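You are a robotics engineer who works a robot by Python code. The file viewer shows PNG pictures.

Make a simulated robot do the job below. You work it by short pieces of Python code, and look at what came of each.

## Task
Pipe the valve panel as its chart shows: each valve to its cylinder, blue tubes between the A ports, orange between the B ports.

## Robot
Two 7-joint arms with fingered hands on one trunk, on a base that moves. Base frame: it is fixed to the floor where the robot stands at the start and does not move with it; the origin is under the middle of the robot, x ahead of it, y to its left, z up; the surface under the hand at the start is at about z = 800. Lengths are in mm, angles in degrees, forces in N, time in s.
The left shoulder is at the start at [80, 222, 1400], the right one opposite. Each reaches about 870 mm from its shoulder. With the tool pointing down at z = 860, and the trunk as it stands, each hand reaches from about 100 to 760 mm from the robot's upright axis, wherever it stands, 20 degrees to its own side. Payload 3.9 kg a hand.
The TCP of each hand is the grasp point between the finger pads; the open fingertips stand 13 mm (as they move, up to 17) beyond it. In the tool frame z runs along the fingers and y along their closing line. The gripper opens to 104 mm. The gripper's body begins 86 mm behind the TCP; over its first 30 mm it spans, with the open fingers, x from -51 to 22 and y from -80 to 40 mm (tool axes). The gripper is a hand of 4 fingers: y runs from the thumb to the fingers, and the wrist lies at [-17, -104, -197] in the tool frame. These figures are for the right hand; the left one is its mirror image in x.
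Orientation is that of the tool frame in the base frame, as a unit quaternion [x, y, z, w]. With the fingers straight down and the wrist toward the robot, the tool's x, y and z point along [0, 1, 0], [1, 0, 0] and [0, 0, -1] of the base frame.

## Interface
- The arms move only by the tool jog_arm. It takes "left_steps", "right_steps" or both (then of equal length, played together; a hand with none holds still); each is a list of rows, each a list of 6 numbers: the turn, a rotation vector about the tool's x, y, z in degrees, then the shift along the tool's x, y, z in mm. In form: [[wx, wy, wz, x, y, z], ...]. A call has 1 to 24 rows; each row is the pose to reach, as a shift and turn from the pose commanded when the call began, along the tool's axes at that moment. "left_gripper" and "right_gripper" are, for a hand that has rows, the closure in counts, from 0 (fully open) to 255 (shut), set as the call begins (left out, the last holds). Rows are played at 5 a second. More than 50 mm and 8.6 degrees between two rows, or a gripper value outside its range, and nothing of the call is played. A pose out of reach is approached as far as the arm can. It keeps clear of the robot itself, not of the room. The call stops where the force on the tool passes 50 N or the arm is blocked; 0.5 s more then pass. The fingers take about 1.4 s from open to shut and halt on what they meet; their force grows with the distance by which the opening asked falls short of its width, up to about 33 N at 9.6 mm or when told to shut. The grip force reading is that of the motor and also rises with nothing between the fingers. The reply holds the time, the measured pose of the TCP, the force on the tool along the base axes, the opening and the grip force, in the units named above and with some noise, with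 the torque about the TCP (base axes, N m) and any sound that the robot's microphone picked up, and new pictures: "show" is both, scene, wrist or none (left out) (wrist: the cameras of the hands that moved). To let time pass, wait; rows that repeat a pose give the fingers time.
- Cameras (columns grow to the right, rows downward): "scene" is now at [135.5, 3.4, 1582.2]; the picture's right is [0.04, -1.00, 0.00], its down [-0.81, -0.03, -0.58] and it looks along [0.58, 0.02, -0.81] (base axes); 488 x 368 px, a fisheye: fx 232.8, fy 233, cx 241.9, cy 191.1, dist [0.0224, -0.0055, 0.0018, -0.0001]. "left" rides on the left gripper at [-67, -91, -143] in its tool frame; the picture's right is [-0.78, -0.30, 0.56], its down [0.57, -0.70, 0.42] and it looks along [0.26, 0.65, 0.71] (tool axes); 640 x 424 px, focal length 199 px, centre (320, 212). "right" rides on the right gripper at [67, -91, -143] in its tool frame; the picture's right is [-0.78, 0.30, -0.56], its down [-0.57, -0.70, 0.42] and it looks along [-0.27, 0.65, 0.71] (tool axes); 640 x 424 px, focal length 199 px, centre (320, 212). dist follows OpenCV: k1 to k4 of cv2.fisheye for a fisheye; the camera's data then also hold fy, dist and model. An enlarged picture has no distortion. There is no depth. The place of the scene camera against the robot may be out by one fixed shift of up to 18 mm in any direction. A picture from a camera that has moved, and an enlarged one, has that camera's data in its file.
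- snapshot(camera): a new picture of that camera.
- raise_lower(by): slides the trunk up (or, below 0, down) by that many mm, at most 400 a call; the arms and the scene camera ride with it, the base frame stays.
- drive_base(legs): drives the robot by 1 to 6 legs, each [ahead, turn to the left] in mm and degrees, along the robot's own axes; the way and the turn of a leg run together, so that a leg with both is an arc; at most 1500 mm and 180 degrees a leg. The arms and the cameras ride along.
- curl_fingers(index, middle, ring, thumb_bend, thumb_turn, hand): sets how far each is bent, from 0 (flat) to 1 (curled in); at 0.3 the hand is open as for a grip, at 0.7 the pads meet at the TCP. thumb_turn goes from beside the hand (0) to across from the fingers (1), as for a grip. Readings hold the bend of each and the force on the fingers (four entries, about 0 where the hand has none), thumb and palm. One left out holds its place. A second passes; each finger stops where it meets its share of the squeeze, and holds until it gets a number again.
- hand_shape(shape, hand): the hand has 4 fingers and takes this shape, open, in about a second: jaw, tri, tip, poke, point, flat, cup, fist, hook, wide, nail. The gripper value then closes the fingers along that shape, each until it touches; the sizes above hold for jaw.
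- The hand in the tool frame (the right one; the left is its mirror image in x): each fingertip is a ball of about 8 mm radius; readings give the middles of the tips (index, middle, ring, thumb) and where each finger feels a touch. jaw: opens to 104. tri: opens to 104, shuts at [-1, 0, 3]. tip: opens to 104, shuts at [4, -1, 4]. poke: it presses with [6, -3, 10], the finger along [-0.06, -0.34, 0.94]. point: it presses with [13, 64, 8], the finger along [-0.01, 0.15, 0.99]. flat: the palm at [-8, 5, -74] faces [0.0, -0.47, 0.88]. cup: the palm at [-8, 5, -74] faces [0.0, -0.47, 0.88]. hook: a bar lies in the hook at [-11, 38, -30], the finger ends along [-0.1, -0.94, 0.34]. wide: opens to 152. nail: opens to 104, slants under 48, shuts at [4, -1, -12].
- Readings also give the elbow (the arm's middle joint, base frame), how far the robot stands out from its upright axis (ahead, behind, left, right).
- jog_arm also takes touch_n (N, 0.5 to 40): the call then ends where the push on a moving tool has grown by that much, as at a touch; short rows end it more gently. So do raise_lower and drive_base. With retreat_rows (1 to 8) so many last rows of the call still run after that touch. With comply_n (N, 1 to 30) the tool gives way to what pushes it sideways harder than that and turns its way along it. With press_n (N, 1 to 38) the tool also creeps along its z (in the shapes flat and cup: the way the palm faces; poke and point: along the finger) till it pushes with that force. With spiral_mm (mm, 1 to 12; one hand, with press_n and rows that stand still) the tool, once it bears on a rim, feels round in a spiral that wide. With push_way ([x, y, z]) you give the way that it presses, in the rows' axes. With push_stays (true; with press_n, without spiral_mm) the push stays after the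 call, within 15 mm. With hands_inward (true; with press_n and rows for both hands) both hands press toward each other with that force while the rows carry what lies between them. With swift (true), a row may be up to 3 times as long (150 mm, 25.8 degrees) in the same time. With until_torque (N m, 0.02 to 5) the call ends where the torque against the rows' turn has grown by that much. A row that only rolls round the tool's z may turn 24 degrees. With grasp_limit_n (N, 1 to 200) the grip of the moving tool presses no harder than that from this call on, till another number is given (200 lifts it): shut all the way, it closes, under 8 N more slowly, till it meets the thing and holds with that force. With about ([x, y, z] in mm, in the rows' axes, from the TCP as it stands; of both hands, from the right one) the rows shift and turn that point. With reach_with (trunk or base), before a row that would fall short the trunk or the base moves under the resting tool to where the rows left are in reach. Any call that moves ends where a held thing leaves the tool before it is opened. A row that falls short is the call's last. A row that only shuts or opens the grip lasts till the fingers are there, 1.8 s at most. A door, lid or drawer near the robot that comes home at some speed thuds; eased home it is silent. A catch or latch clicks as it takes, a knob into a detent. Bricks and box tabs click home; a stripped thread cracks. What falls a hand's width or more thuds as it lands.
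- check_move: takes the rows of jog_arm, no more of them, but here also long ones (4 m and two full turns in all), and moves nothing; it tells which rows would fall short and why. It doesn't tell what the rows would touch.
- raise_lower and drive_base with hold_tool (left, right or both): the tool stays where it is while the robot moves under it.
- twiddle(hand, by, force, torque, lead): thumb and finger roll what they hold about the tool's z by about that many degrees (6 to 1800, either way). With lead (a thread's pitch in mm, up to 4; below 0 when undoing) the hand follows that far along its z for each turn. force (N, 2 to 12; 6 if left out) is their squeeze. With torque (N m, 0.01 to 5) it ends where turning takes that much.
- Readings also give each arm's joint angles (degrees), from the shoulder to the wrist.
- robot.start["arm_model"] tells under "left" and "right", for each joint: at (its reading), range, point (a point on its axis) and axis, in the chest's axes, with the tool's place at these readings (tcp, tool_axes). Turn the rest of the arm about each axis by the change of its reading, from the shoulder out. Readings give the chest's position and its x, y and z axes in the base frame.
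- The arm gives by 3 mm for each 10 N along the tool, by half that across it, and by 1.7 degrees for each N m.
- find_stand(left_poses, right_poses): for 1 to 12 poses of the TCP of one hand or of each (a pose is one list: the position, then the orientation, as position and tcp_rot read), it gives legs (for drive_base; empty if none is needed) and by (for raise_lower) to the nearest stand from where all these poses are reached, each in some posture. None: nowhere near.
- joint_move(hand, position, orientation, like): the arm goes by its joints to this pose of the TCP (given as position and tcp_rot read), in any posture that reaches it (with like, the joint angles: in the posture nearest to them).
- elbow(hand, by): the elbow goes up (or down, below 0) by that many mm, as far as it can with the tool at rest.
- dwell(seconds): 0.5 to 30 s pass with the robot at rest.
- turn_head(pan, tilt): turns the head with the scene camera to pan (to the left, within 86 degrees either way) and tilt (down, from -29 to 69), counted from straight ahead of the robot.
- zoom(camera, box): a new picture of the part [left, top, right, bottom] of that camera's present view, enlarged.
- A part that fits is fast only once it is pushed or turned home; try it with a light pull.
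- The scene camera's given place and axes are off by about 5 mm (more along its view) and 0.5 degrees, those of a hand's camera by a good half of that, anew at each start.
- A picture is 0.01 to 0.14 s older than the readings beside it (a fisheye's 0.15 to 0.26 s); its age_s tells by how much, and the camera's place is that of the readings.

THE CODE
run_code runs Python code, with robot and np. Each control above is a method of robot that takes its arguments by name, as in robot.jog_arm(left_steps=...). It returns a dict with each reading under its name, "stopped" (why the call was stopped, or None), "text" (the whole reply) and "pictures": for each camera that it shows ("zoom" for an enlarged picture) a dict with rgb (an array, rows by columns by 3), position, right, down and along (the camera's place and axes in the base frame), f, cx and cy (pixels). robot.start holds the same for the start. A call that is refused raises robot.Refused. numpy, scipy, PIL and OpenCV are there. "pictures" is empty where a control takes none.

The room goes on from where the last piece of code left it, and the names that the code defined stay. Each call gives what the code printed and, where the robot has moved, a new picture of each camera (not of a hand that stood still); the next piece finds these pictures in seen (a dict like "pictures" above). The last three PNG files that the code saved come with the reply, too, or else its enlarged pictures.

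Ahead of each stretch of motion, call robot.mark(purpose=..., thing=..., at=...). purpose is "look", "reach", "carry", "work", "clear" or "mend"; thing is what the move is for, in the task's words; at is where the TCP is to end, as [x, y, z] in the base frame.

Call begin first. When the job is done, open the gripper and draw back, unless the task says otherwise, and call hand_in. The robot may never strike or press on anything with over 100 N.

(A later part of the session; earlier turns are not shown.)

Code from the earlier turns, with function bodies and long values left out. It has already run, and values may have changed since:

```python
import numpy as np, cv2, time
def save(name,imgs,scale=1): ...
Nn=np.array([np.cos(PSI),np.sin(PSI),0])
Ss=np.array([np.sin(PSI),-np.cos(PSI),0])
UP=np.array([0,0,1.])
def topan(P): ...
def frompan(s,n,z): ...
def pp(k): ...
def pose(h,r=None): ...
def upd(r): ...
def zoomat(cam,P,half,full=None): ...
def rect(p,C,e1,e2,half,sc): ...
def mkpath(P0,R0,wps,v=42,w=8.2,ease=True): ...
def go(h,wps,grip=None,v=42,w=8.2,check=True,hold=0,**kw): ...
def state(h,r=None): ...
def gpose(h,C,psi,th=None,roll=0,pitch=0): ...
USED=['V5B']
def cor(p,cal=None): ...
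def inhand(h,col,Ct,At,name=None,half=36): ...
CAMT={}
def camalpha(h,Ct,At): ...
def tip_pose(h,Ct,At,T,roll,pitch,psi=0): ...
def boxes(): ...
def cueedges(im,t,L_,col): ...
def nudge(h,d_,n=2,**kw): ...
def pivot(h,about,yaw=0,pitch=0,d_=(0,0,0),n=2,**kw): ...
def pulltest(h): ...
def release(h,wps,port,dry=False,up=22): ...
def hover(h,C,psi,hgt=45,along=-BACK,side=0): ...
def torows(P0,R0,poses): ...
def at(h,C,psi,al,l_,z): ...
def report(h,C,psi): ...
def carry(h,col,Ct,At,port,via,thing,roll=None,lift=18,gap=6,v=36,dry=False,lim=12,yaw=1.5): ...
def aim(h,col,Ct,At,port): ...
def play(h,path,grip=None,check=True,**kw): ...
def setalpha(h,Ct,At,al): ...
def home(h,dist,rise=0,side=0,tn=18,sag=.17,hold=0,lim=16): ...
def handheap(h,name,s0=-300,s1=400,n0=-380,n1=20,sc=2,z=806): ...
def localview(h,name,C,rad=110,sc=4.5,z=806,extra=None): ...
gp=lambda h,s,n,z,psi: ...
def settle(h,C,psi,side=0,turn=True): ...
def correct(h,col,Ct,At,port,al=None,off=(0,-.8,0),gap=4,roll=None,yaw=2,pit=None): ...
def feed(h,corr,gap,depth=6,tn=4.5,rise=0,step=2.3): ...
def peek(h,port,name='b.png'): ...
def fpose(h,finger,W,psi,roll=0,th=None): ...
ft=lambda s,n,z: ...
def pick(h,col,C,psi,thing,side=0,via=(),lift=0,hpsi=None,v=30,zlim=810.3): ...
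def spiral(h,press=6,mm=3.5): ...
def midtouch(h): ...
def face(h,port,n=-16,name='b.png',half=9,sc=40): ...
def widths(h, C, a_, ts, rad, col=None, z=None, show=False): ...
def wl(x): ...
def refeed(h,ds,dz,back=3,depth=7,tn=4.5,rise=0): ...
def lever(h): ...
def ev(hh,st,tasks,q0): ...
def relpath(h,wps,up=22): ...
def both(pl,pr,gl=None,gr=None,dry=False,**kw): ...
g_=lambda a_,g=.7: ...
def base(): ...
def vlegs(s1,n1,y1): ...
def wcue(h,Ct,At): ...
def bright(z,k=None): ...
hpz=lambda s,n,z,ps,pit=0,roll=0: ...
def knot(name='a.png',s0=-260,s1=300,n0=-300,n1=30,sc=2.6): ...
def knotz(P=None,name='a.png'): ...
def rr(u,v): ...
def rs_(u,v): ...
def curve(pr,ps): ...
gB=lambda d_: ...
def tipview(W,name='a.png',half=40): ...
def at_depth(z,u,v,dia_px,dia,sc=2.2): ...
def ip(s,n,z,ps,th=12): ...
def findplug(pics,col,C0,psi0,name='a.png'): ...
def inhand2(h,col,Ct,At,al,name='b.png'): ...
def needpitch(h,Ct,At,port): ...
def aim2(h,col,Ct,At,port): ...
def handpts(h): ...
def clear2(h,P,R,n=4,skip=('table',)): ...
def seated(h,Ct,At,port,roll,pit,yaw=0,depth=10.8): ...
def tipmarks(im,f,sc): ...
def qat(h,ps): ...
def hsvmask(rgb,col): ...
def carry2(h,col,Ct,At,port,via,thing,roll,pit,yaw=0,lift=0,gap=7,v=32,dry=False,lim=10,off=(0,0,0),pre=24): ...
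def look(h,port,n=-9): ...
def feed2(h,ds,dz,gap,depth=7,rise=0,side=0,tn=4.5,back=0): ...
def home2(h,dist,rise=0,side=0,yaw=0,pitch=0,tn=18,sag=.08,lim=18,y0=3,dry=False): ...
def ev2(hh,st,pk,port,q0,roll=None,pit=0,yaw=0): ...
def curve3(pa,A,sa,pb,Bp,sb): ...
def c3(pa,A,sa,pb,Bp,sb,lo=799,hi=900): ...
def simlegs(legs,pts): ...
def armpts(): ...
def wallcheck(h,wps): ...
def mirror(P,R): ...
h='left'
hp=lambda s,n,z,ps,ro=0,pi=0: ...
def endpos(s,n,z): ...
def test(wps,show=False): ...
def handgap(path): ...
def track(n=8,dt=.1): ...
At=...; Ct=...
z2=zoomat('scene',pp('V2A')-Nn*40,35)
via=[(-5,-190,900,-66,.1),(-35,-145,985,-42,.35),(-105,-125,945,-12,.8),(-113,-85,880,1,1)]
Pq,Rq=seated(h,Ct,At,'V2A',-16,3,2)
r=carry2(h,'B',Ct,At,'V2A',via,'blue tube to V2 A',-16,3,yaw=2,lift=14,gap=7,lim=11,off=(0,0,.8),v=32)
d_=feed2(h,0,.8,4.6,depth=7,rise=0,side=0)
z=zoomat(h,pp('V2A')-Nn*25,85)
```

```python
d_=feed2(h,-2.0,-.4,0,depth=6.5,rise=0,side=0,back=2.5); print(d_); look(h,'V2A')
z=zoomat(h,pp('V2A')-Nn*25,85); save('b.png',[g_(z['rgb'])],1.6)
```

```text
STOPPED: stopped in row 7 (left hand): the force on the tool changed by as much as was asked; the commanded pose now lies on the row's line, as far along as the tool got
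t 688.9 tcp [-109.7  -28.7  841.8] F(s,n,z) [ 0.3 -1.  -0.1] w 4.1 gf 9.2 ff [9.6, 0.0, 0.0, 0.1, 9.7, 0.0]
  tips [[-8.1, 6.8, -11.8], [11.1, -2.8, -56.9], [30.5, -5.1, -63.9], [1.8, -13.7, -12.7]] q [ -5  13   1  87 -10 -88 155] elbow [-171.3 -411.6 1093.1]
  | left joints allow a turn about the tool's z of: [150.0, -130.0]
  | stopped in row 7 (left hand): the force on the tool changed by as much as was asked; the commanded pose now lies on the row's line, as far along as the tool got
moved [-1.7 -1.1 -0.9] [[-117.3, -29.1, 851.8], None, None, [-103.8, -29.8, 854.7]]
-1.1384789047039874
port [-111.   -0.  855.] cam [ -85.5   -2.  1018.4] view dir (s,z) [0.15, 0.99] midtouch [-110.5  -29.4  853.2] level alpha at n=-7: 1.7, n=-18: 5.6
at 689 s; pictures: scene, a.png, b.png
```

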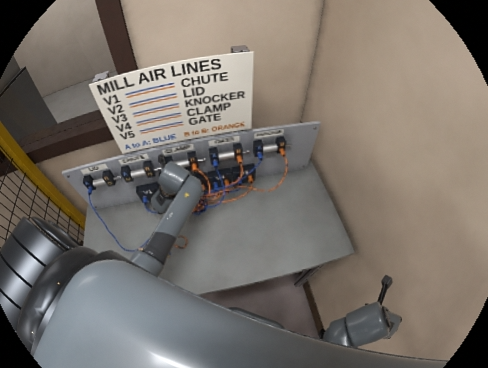

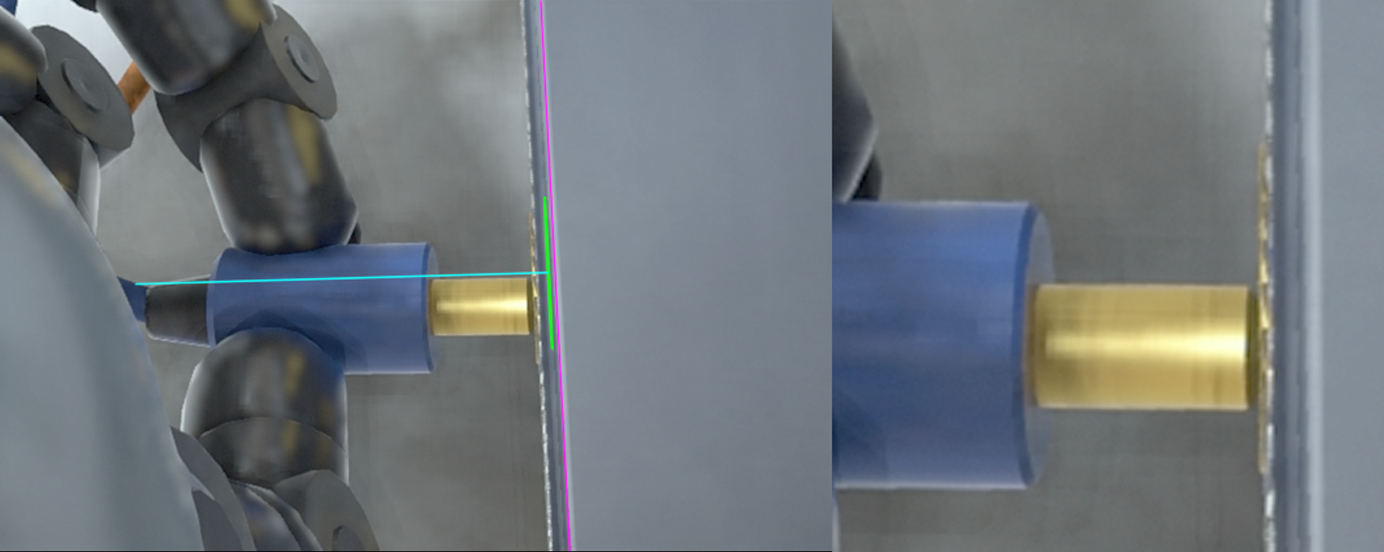

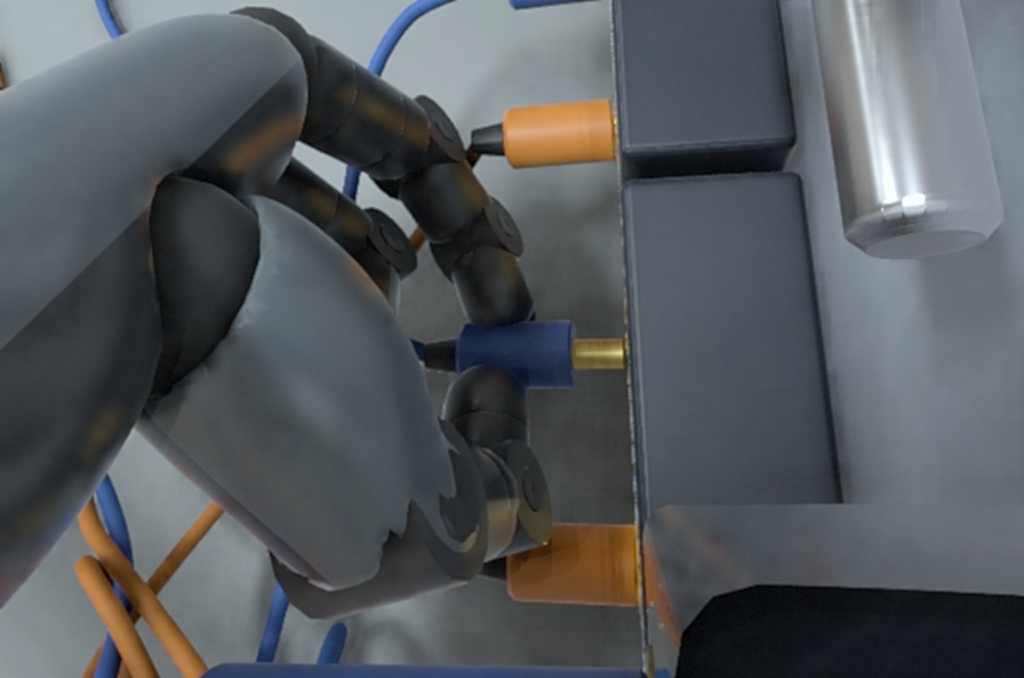

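```python
face(h,'V2A',n=-12,name='a.png')
P,R=pose(h)
for i in range(2):
    Cf=pp('V2A')-Nn*12+Ss*2; z=cor(zoomat(h,Cf,36))
    print(widths(h,Cf,Nn,(-7,-1.5),6.93,z=z),widths(h,Cf,Nn,(2,9),2.95,z=z))
z=cor(zoomat(h,pp('V2A')-Nn*5,36)); v_=z['position']-pp('V2A'); v_-=Nn*(v_@Nn); v_/=np.linalg.norm(v_)
save('b.png',[g_(rect(z,pp('V2A')-Nn*3,Nn,np.cross(v_,Nn),12,36),.6)])
z=zoomat('scene',pp('V2A'),25); save('c.png',[g_(z['rgb'])],1.5)
```

```text
cam [ -85.5   -2.  1018.4] level alpha at n -12 3.5
(array([-1.3, -1.3, -1.3, -1.3]), array([13.8, 13.8, 13.8, 13.8]), np.float64(165.1)) (array([-1.4, -1.4, -1.4, -1.4]), array([6. , 6. , 5.9, 5.9]), np.float64(165.1))
(array([-1.3, -1.3, -1.3, -1.3]), array([13.8, 13.8, 13.8, 13.8]), np.float64(165.1)) (array([-1.4, -1.4, -1.4, -1.4]), array([6. , 6. , 5.9, 5.9]), np.float64(165.1))
at 689 s; pictures: a.png, b.png, c.png
```

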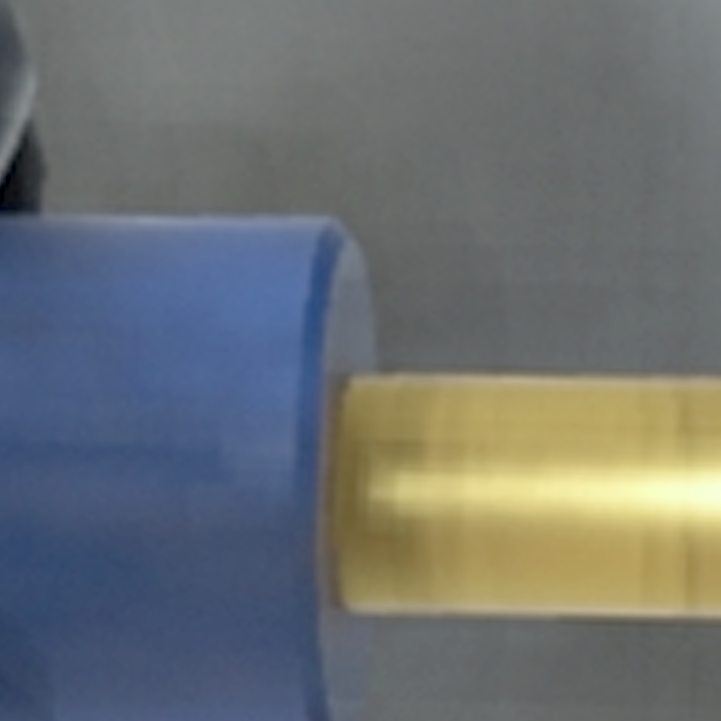

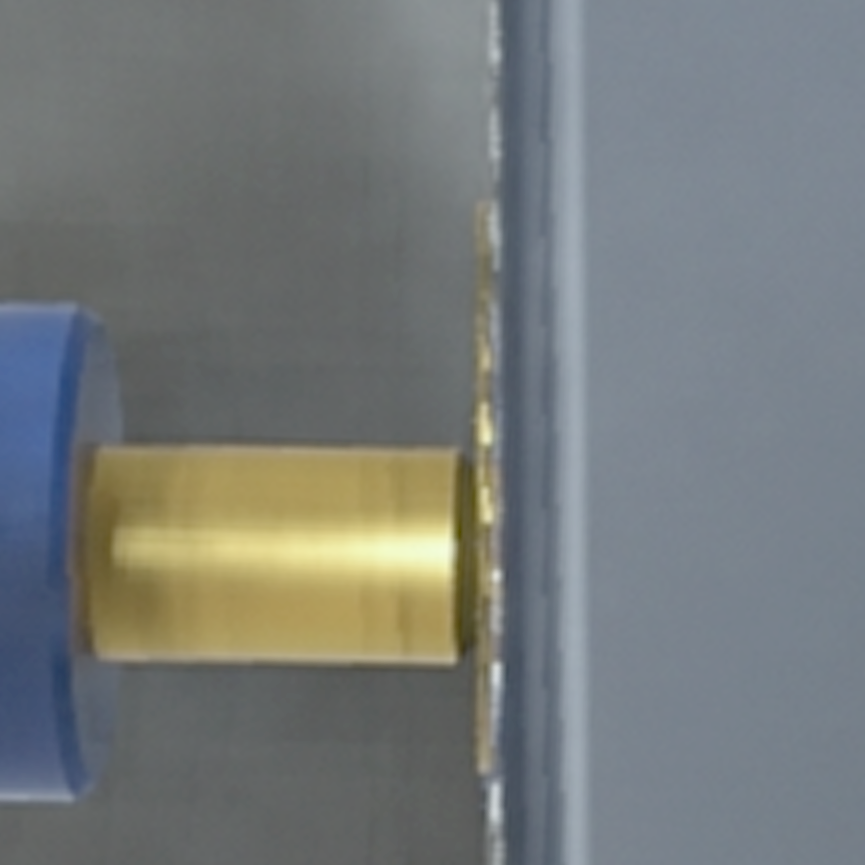

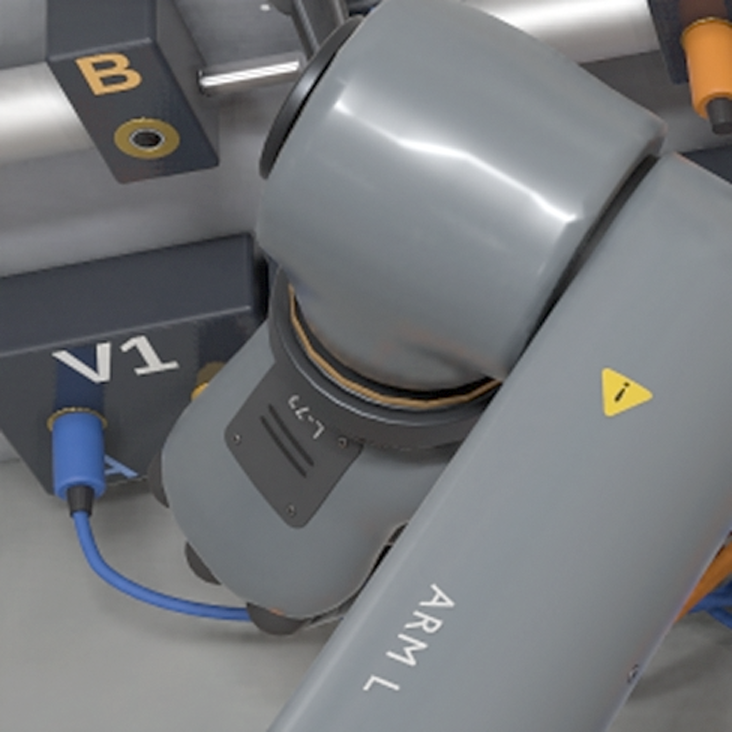

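```python
with np.printoptions(precision=3):
    for nm,Cf in (('held',pp('V2A')-Nn*12+Ss*3.3),('V1B',pp('V1B')-Nn*4),('V1A',pp('V1A')-Nn*4),('V2B',pp('V2B')-Nn*3)):
        z=cor(zoomat(h,Cf,36)); print(nm,widths(h,Cf,Nn,(-7,-1.5),6.93,z=z))
        if nm=='held': print(widths(h,Cf,Nn,(2,9),2.95,z=z))
    wcue(h,Ct,At)
Ct2,At2=inhand2(h,'B',Ct,At,6.1)
```

```text
held (array([-0.02, -0.04, -0.05, -0.05]), array([13.769, 13.792, 13.815, 13.86 ]), np.float64(164.9))
(array([-0.09, -0.12, -0.14, -0.15]), array([5.937, 5.929, 5.952, 5.999]), np.float64(164.9))
V1B (array([-1.19, -0.66, -1.46, -1.44]), array([14.725, 15.804, 14.136, 14.215]), np.float64(179.2))
V1A (array([-0.96, -1.29, -1.25, -1.33]), array([14.987, 14.185, 13.962, 13.891]), np.float64(200.2))
V2B (array([-0.71, -0.78, -0.8 , -0.85]), array([13.982, 13.966, 13.963, 13.984]), np.float64(164.2))
width cue: body z 837.2 pin z 852.9 cam [ -85.451   -1.952 1018.377] level alpha 3.2 midtouch [-110.55  -29.45  853.25]
C [-107.9  -24.3  852.9] psi -0.2 pit 2.4 cost 18.7 tip [-107.8   -1.7  853.9] pinch at -5.1
at 689 s; pictures: b.png
```

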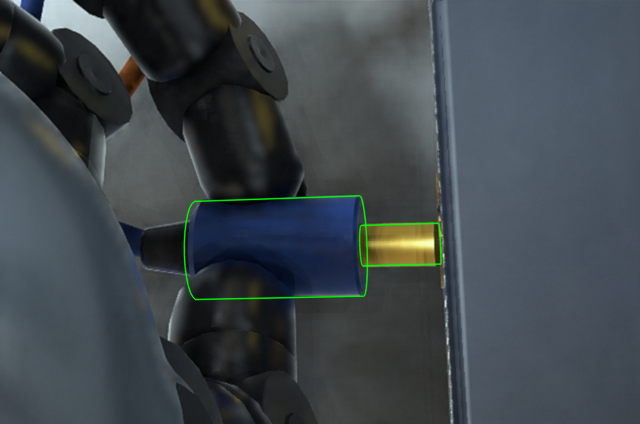

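```python
P,R=pose(h)
r=upd(robot.jog_arm(**{h+'_steps':[np.r_[0,0,0,R.T@p].tolist() for p in (-Nn*3.5-Ss*1.2+UP*.9,-Nn*3-Ss*2.2+UP*1.6)]})); state(h); print(topan(pose(h)[0])-topan(P)); look(h,'V2A')
with np.printoptions(precision=3):
    for nm,Cf in (('held',pp('V2A')-Nn*14.5+Ss*1),('V2B',pp('V2B')-Nn*3)):
        z=cor(zoomat(h,Cf,36)); print(nm,widths(h,Cf,Nn,(-7,-1.5),6.93,z=z))
```

```text
t 689.8 tcp [-111.2  -29.5  843.4] F(s,n,z) [ 0.3 -0.2 -0.1] w 4.2 gf 4.8 ff [7.1, 0.1, 0.1, 0.1, 6.7, 0.1]
  tips [[-8.1, 6.8, -11.8], [10.7, -2.5, -56.5], [29.4, -4.9, -63.1], [1.9, -15.0, -13.3]] q [ -5  13   1  88 -10 -88 155] elbow [-177.2 -415.2 1093.2]
  | left joints allow a turn about the tool's z of: [150.0, -130.0]
[-1.5 -0.9  1.6]
port [-111.   -0.  855.] cam [ -88.7   -3.8 1021.2] view dir (s,z) [0.13, 0.99] midtouch [-111.9  -30.3  854.6] level alpha at n=-7: 1.1, n=-18: 4.9
held (array([1.11, 1.23, 1.22, 1.21]), array([13.751, 13.927, 13.942, 13.976]), np.float64(167.6))
V2B (array([0.77, 0.73, 0.68, 0.63]), array([14.07 , 14.121, 14.103, 14.095]), np.float64(167.4))
at 690 s; pictures: scene, a.png
```

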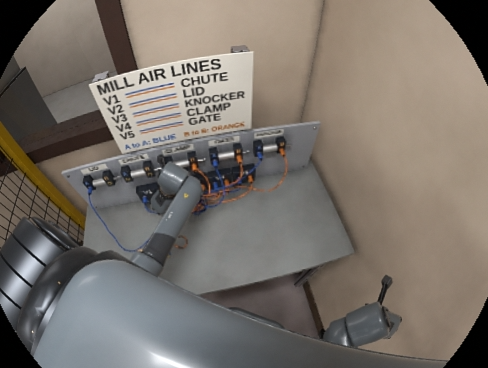

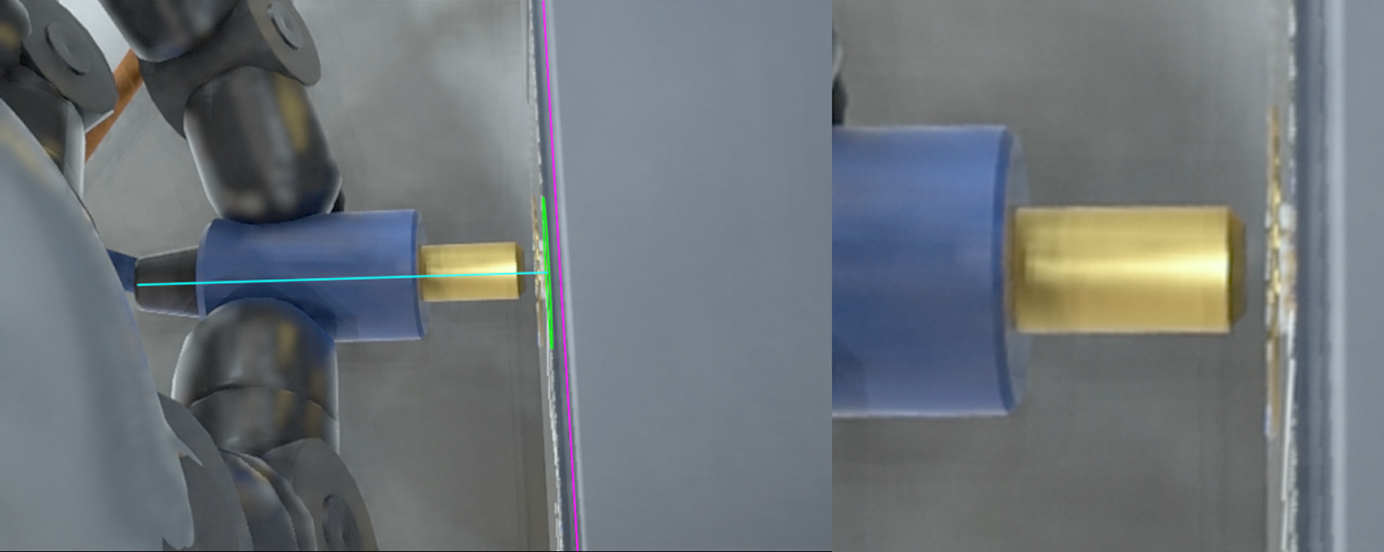

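```python
P,R=pose(h)
pts=[Nn*d+(-Ss*1.2+UP*.9)*min(1,d/1.6) for d in (1.6,3.2,5,7,8.8)]
r=upd(robot.jog_arm(**{h+'_steps':[np.r_[0,0,0,R.T@p].tolist() for p in pts]},touch_n=4.5)); state(h); print(topan(pose(h)[0])-topan(P)); look(h,'V2A')
z=zoomat(h,pp('V2A')-Nn*25,85); save('b.png',[g_(z['rgb'])],1.6)
```

```text
STOPPED: stopped in row 5 (left hand): the force on the tool changed by as much as was asked; the commanded pose now lies on the row's line, as far along as the tool got
t 691.6 tcp [-111.4  -24.4  845.4] F(s,n,z) [ 0.3 -1.4  0.3] w 3.6 gf 8.7 ff [9.3, 0.1, 0.1, 0.1, 9.0, 0.0]
  tips [[-8.1, 6.8, -11.8], [11.0, -3.4, -56.9], [30.0, -5.0, -63.8], [1.6, -15.1, -12.7]] q [ -4  13   2  87 -10 -88 154] elbow [-170.7 -410.6 1092.2]
  | left joints allow a turn about the tool's z of: [150.0, -130.0]
  | stopped in row 5 (left hand): the force on the tool changed by as much as was asked; the commanded pose now lies on the row's line, as far along as the tool got
[-0.2  5.1  2. ]
port [-111.   -0.  855.] cam [ -89.7    3.2 1021. ] view dir (s,z) [0.13, 0.99] midtouch [-111.9  -24.5  855.5] level alpha at n=-7: 3.5, n=-18: 7.2
at 692 s; pictures: scene, left, a.png, b.png
```

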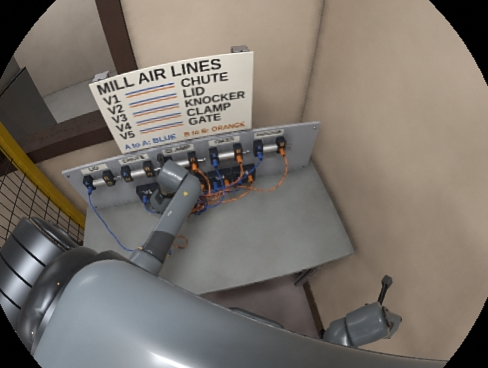

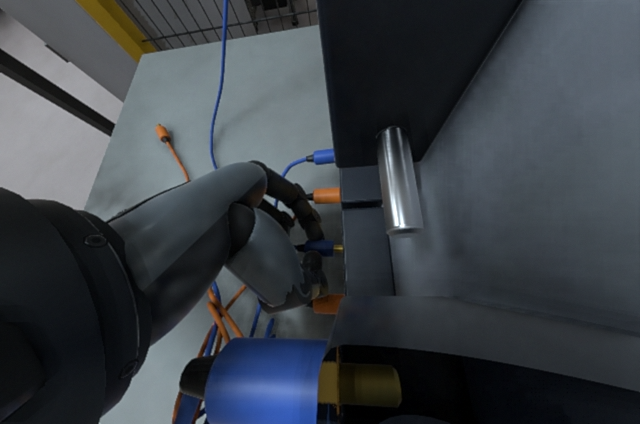

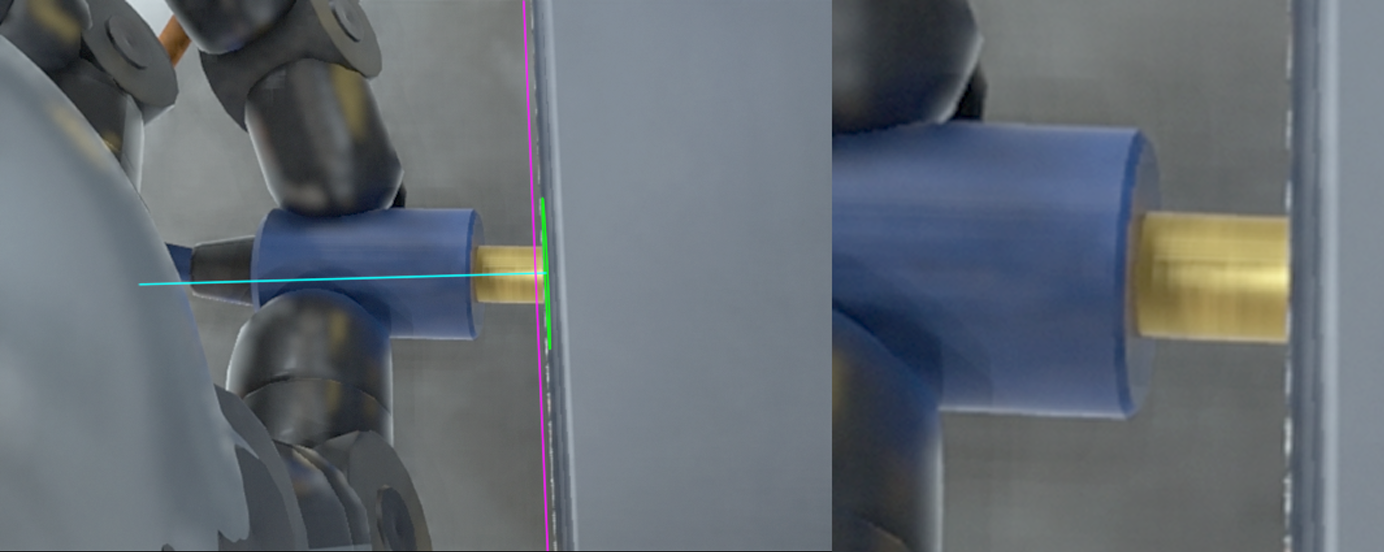

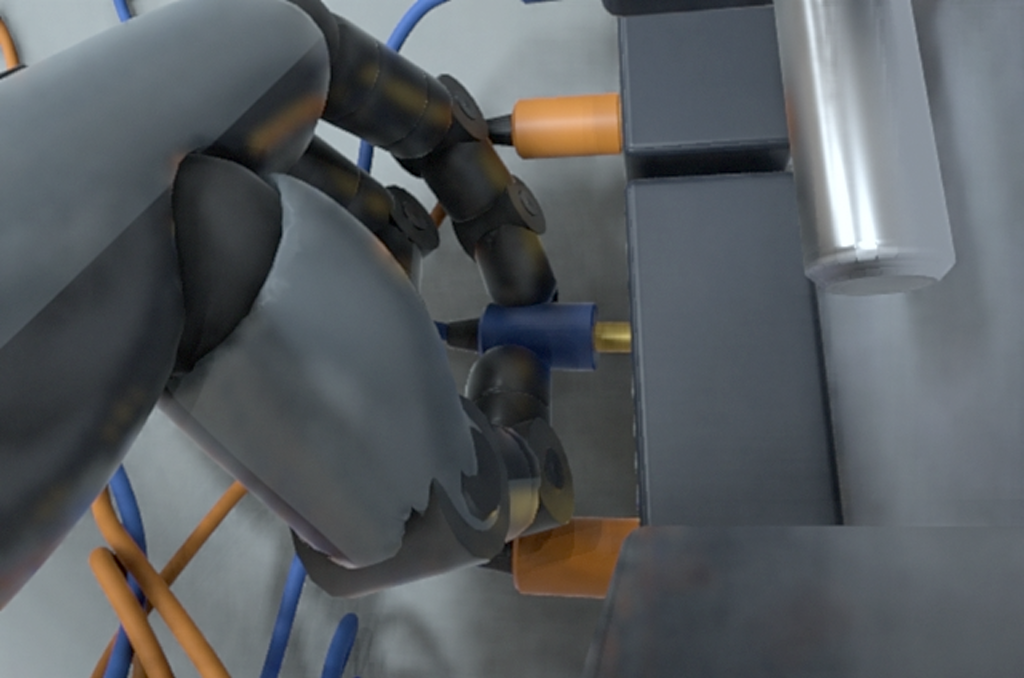

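```python
print(clear2(h,*pose(h),5))
for yw,pt in((5,2),(7,3),(9,3)): home2(h,15.5,rise=.2,side=.9,yaw=yw,pitch=pt,y0=0,dry=True)
```

```text
[(-1.5, 'ixmid', 'V1B'), (1.6, 'ixpip', 'V1B'), (3.9, 'thip', 'V2B'), (4.7, 'ixdip', 'V1B'), (8.9, 'cam', 'CLA')]
ok end clear [(-0.9, 'ixmid', 'V1B'), (0.1, 'ixpip', 'V1B'), (0.6, 'thip', 'valves')]
ok end clear [(-0.1, 'thip', 'valves'), (-0.0, 'ixmid', 'V1B'), (1.5, 'ixpip', 'V1B')]
ok end clear [(-1.1, 'thip', 'valves'), (1.0, 'ixmid', 'V1B'), (3.0, 'ixpip', 'V1B')]
at 692 s; pictures: scene
```

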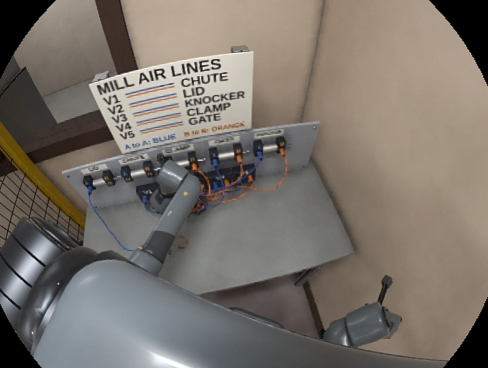

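```python
ok=home2(h,15.5,rise=.2,side=.9,yaw=5.5,pitch=3,y0=0,tn=14); print(ok); look(h,'V2A')
z=zoomat(h,pp('V2A')-Nn*25,85); save('b.png',[g_(z['rgb'])],1.6)
```

```text
ok end clear [(-0.8, 'ixmid', 'V1B'), (0.4, 'ixpip', 'V1B'), (0.6, 'thip', 'valves')]
t 693.5 tcp [-111.7  -13.   843.5] F(s,n,z) [  0.5 -11.    0.5] w 3.0 gf 17.6 ff [19.2, 0.1, 0.1, 0.0, 18.0, 0.1]
  tips [[-8.1, 6.8, -11.8], [11.0, -3.4, -56.9], [30.0, -5.0, -63.8], [4.1, -13.3, -13.9]] q [ -2  12   3  84 -12 -87 160] elbow [-164.6 -401.6 1094.4]
  | left joints allow a turn about the tool's z of: [270.0, -130.0]
  | heard: snap
moved [-0.2 11.4 -1.9] turn [2.7 0.2 5.5] [[-117.4, -15.3, 850.2], None, None, [-105.5, -14.9, 854.3]]
F [  0.5 -11.    0.5] T [0.08, 0.06, 0.02] acts at (ds,dz) from tcp -2.0 7.0
True
port [-111.   -0.  855.] cam [ -91.1    7.  1025.1] view dir (s,z) [0.12, 0.99] midtouch [-111.4  -15.1  852.2] level alpha at n=-7: 4.7, n=-18: 8.3
at 694 s; pictures: scene, left, a.png, b.png
```

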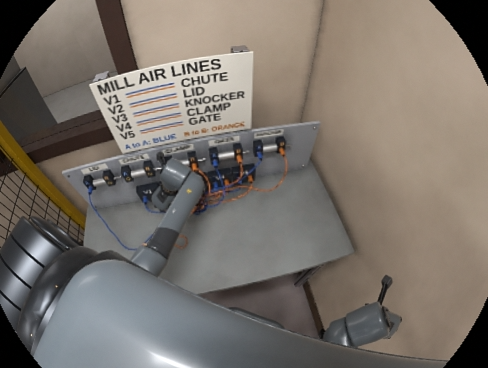

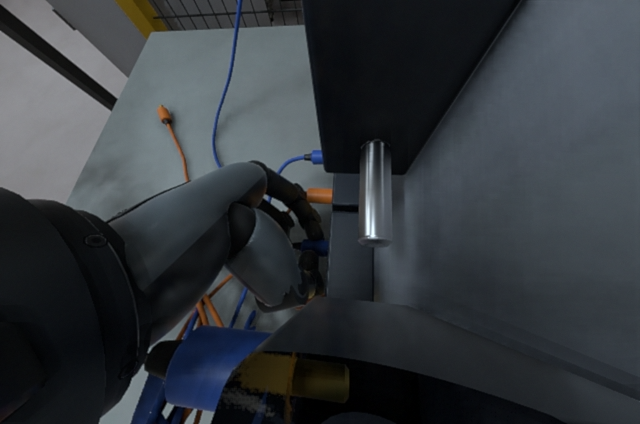

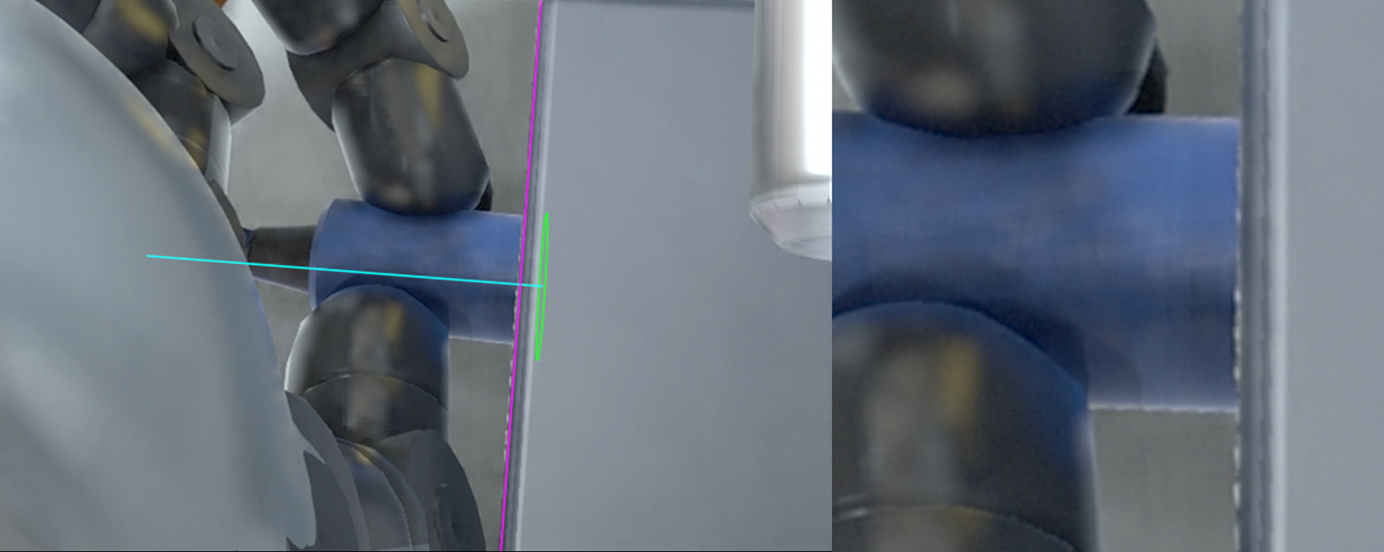

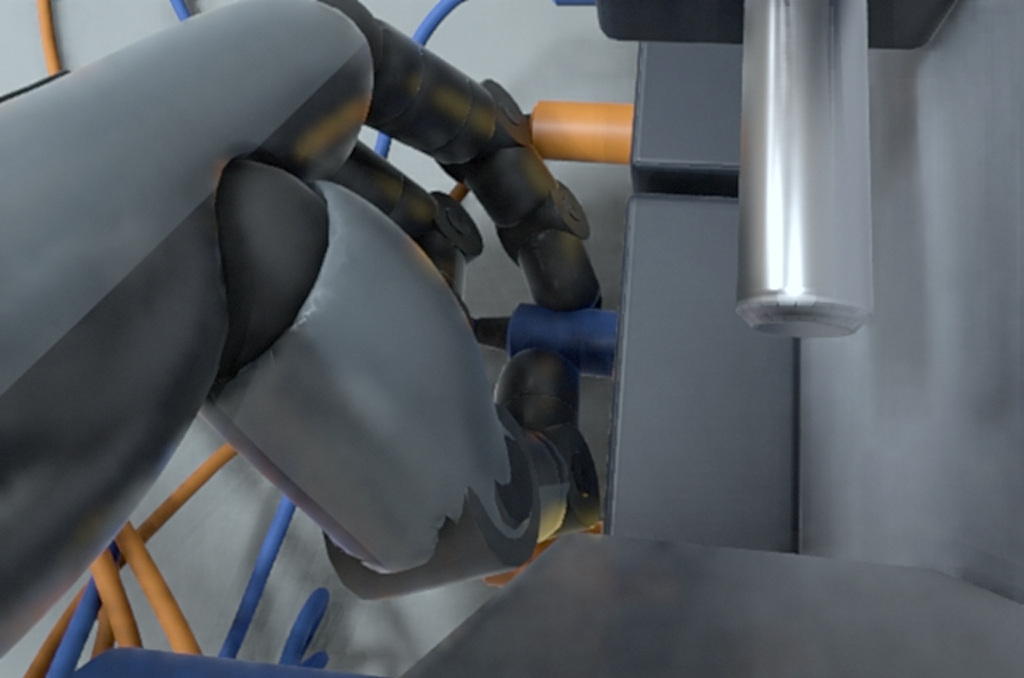

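```python
ok=pulltest(h); print(ok)
if ok: USED.append('V2A')
P,R=pose(h)
w1=[(P+UP*7-Nn*9,R),(P+UP*22-Nn*45,R)]
print([[x for x in clear2(h,*p,n=6) if x[2]!='V2A'][:2] for p in mkpath(P,R,w1,v=10,ease=False)])
C=frompan(-136,-205,807); psi=-185
w2=[gpose(h,frompan(-120,-130,915),-25,roll=-8),gpose(h,frompan(-130,-190,905),-110),hover(h,C,psi,65)]
print(test(w1+w2+[gpose(h,C,psi)],True),min(clear2(h,*p,n=1)[0] for p in mkpath(*w1[-1],w2)))
```

```text
pull: F [ 0.5  2.7 -0.1] moved [ 1.2 -1.9  2.5] []
True
[[(2.8, 'ixmid', 'V1B'), (4.8, 'thip', 'valves')], [(9.7, 'ixmid', 'V1B'), (11.0, 'ixdip', 'V1B')], [(15.6, 'thb', 'CLA'), (16.1, 'ixdip', 'V1B')], [(18.6, 'thb', 'CLA'), (22.5, 'thip', 'V2B')], [(23.4, 'thb', 'CLA'), (28.6, 'thip', 'V2B')], [(29.6, 'thb', 'CLA'), (33.9, 'thip', 'V2B')]]
[-114.  -31.  871.] [ -6   6   5  91 -18 -89 156] 0.0
[-114.  -84.  895.] [-17   7  -2 105 -20 -91 149] 0.0
[-116. -113.  911.] [-25   9  -5 113 -22 -87 136] 0.0
[-117. -132.  913.] [-33  11  -7 118 -23 -79 124] 0.0
[-118. -150.  912.] [-41  16  -8 121 -21 -66 114] 0.0
[-118. -165.  911.] [-47  22  -8 123 -17 -53 105] 0.0
[-119. -178.  909.] [-51  30  -7 123 -11 -40  95] 0.0
[-121. -187.  906.] [-54  41  -8 121  -5 -28  87] 0.0
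[-125. -193.  903.] [-54  54  -9 118   1 -16  82] 0.0
[-133. -196.  899.] [-52  69 -14 113   5  -2  78] 0.0
[-144. -198.  895.] [-43  82 -25 106   6  11  75] 0.0
[-154. -200.  888.] [-27  89 -43  99   2  24  73] 0.0
[-162. -202.  876.] [-10  88 -58  90 -11  35  75] 0.0
[-145. -209.  824.] [ -2  77 -65  79 -20  37  76] 0.0
(28, 11.800460201278106, 'ok') (39.7, 'thb', 'CLA')
at 694 s; pictures: scene
```

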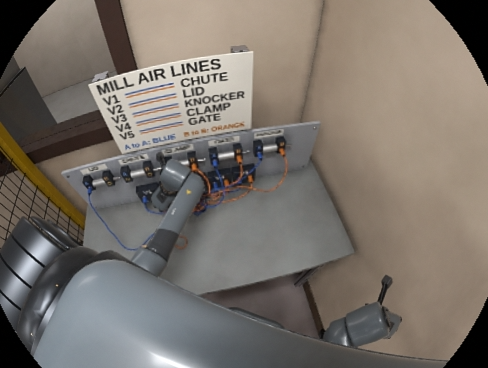

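```python
P,R=pose(h)
robot.mark(purpose='clear',thing='blue plug in V2 A',at=w1[-1][0].tolist())
pa=[(P+UP*1.5-Nn*1,R),(P+UP*4-Nn*4,R)]+mkpath(P+UP*4-Nn*4,R,[(P+UP*10-Nn*14,R),(P+UP*24-Nn*48,R),gpose(h,frompan(-120,-135,915),-30,roll=-8)],v=24,ease=False)
r=play(h,pa,grip=212,check=False); state(h)
localview(h,'a.png',frompan(-150,-170,806),rad=120,sc=4.2)
```

```text
t 696.9 tcp [-119.2 -136.9  902.4] F(s,n,z) [0.1 0.3 0.1] w 19.2 gf 0.1 ff [0.0, 0.0, 0.1, 0.0, 0.0, 0.1]
  tips [[-9.4, 15.9, -11.8], [10.5, -3.5, -45.7], [30.2, -7.0, -54.2], [-0.2, -17.3, -12.2]] q [-32  20 -11 118 -17 -84 134] elbow [-273.7 -516.5 1131. ]
  | left joints allow a turn about the tool's z of: [110.0, -70.0]
at 697 s; pictures: scene, left, a.png
```

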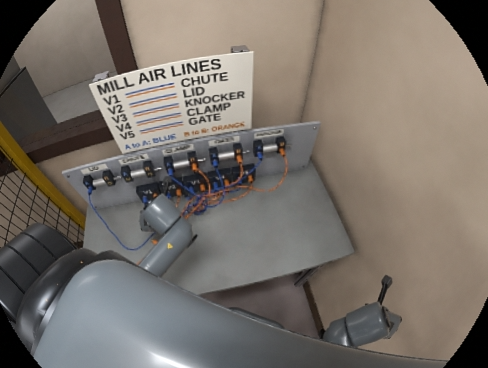

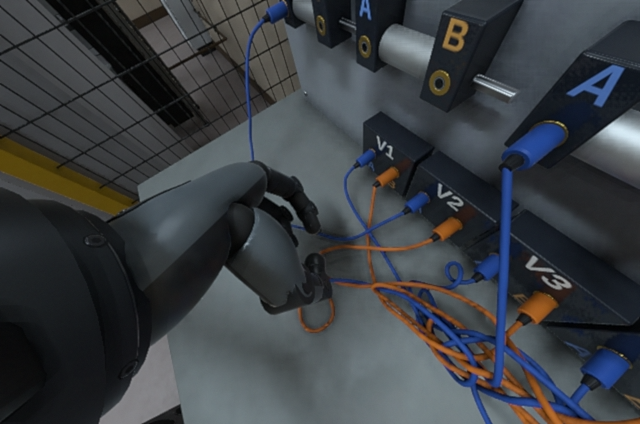

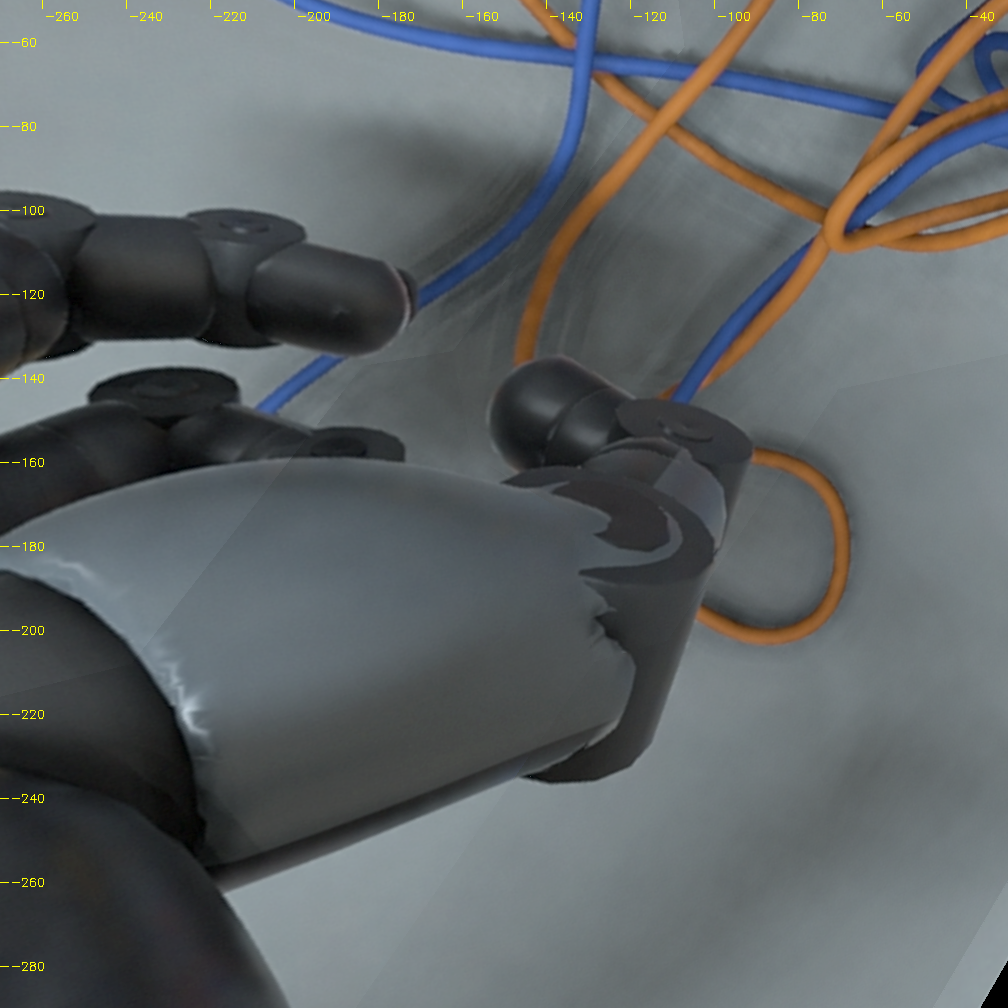

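```python
C=frompan(-136,-205,807); psi=-183
w2=[gpose(h,frompan(-132,-188,900),-110),hover(h,C,psi,50)]
t_=test(w2); print(t_)
robot.mark(purpose='reach',thing='blue tube from V1 A (plug for CHUTE A)',at=gpose(h,C,psi)[0].tolist())
r=go(h,w2,grip=204,v=40); state(h)
C,psi=findplug([zoomat(h,C,45)],'B',C,psi,name='b.png'); report(h,C,psi)
localview(h,'a.png',C,rad=85,sc=5.6,extra=tipmarks)
```

```text
(20, 12.709309619420146, 'ok')
t 701.4 tcp [-155.2 -197.2  843.4] F(s,n,z) [ 0.1 -0.3  0.4] w 21.6 gf 0.1 ff [0.0, 0.0, 0.1, 0.0, 0.1, 0.1]
  tips [[-8.6, 16.7, -12.0], [10.5, -3.5, -45.7], [30.2, -7.0, -54.2], [0.5, -18.9, -13.7]] q [-16  77 -43  81 -33  42  85] elbow [-370.5 -322.7 1293.4]
  | left joints allow a turn about the tool's z of: [310.0, -180.0]
plug [-134.4 -208.2  807. ] -190.7 3.4
tips z [856.5 857.3] lat [ -4.9 -41.2] along [-10.8  -5. ] None [0.0, 0.0, 0.1, 0.0, 0.1, 0.1]
at 701 s; pictures: scene, left, b.png, a.png
```

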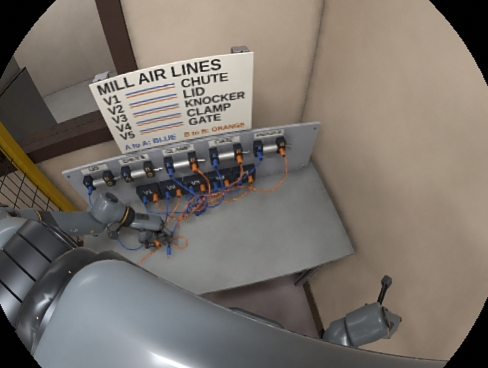

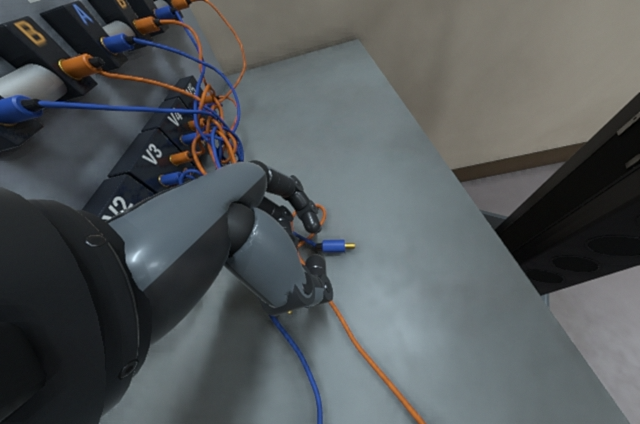

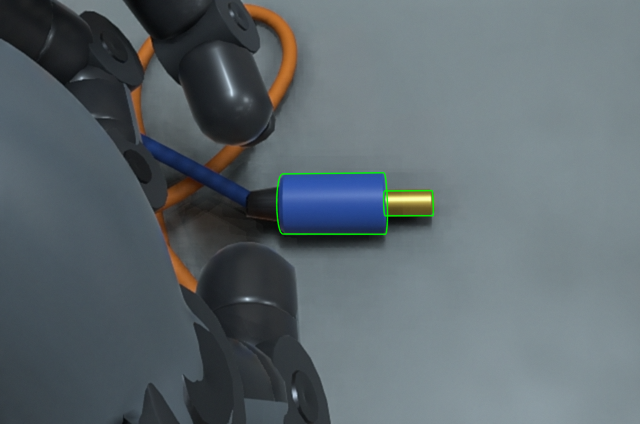

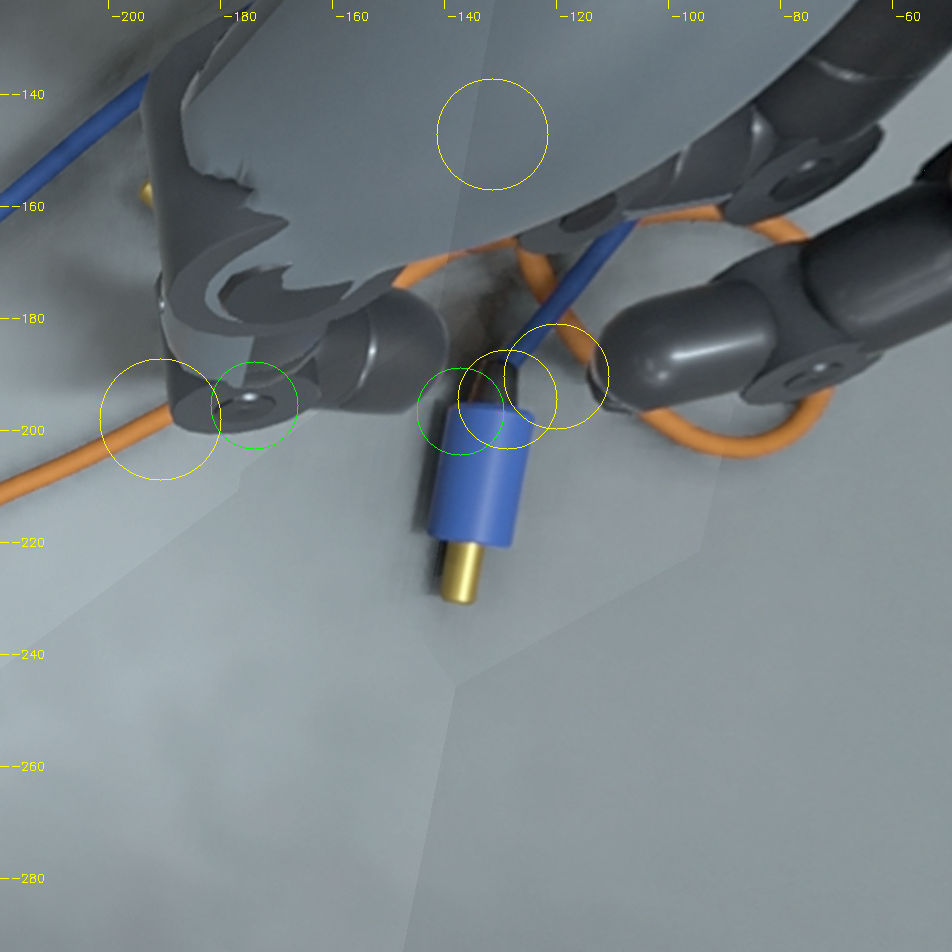

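```python
TH=19
wps=[at(h,C,psi,-5,-2,824)]; print(test(wps+[gpose(h,C,psi)]))
r=go(h,wps,grip=206,v=18); state(h)
C,psi=findplug([zoomat(h,C,40)],'B',C,psi,name='b.png'); report(h,C,psi)
localview(h,'a.png',C,rad=70,sc=6.5,extra=tipmarks)
```

```text
(2, 54.60105387394566, 'ok')
t 702.5 tcp [-135.4 -202.7  809.1] F(s,n,z) [-0.2  0.4  0.3] w 21.6 gf 0.0 ff [0.1, 0.0, 0.0, 0.1, 0.0, 0.0]
  tips [[-8.6, 16.7, -12.0], [10.5, -3.5, -45.7], [30.2, -7.0, -54.2], [-1.3, -19.0, -12.9]] q [-10  71 -48  77 -39  41  82] elbow [-352.2 -315.5 1264.8]
  | left joints allow a turn about the tool's z of: [360.0, -180.0]
plug [-136.6 -209.4  807.1] -190.1 11.0
tips z [822.1 822.9] lat [ 18.1 -18.3] along [-7.4 -4.7] None [0.1, 0.0, 0.0, 0.1, 0.0, 0.0]
at 703 s; pictures: scene, left, b.png, a.png
```

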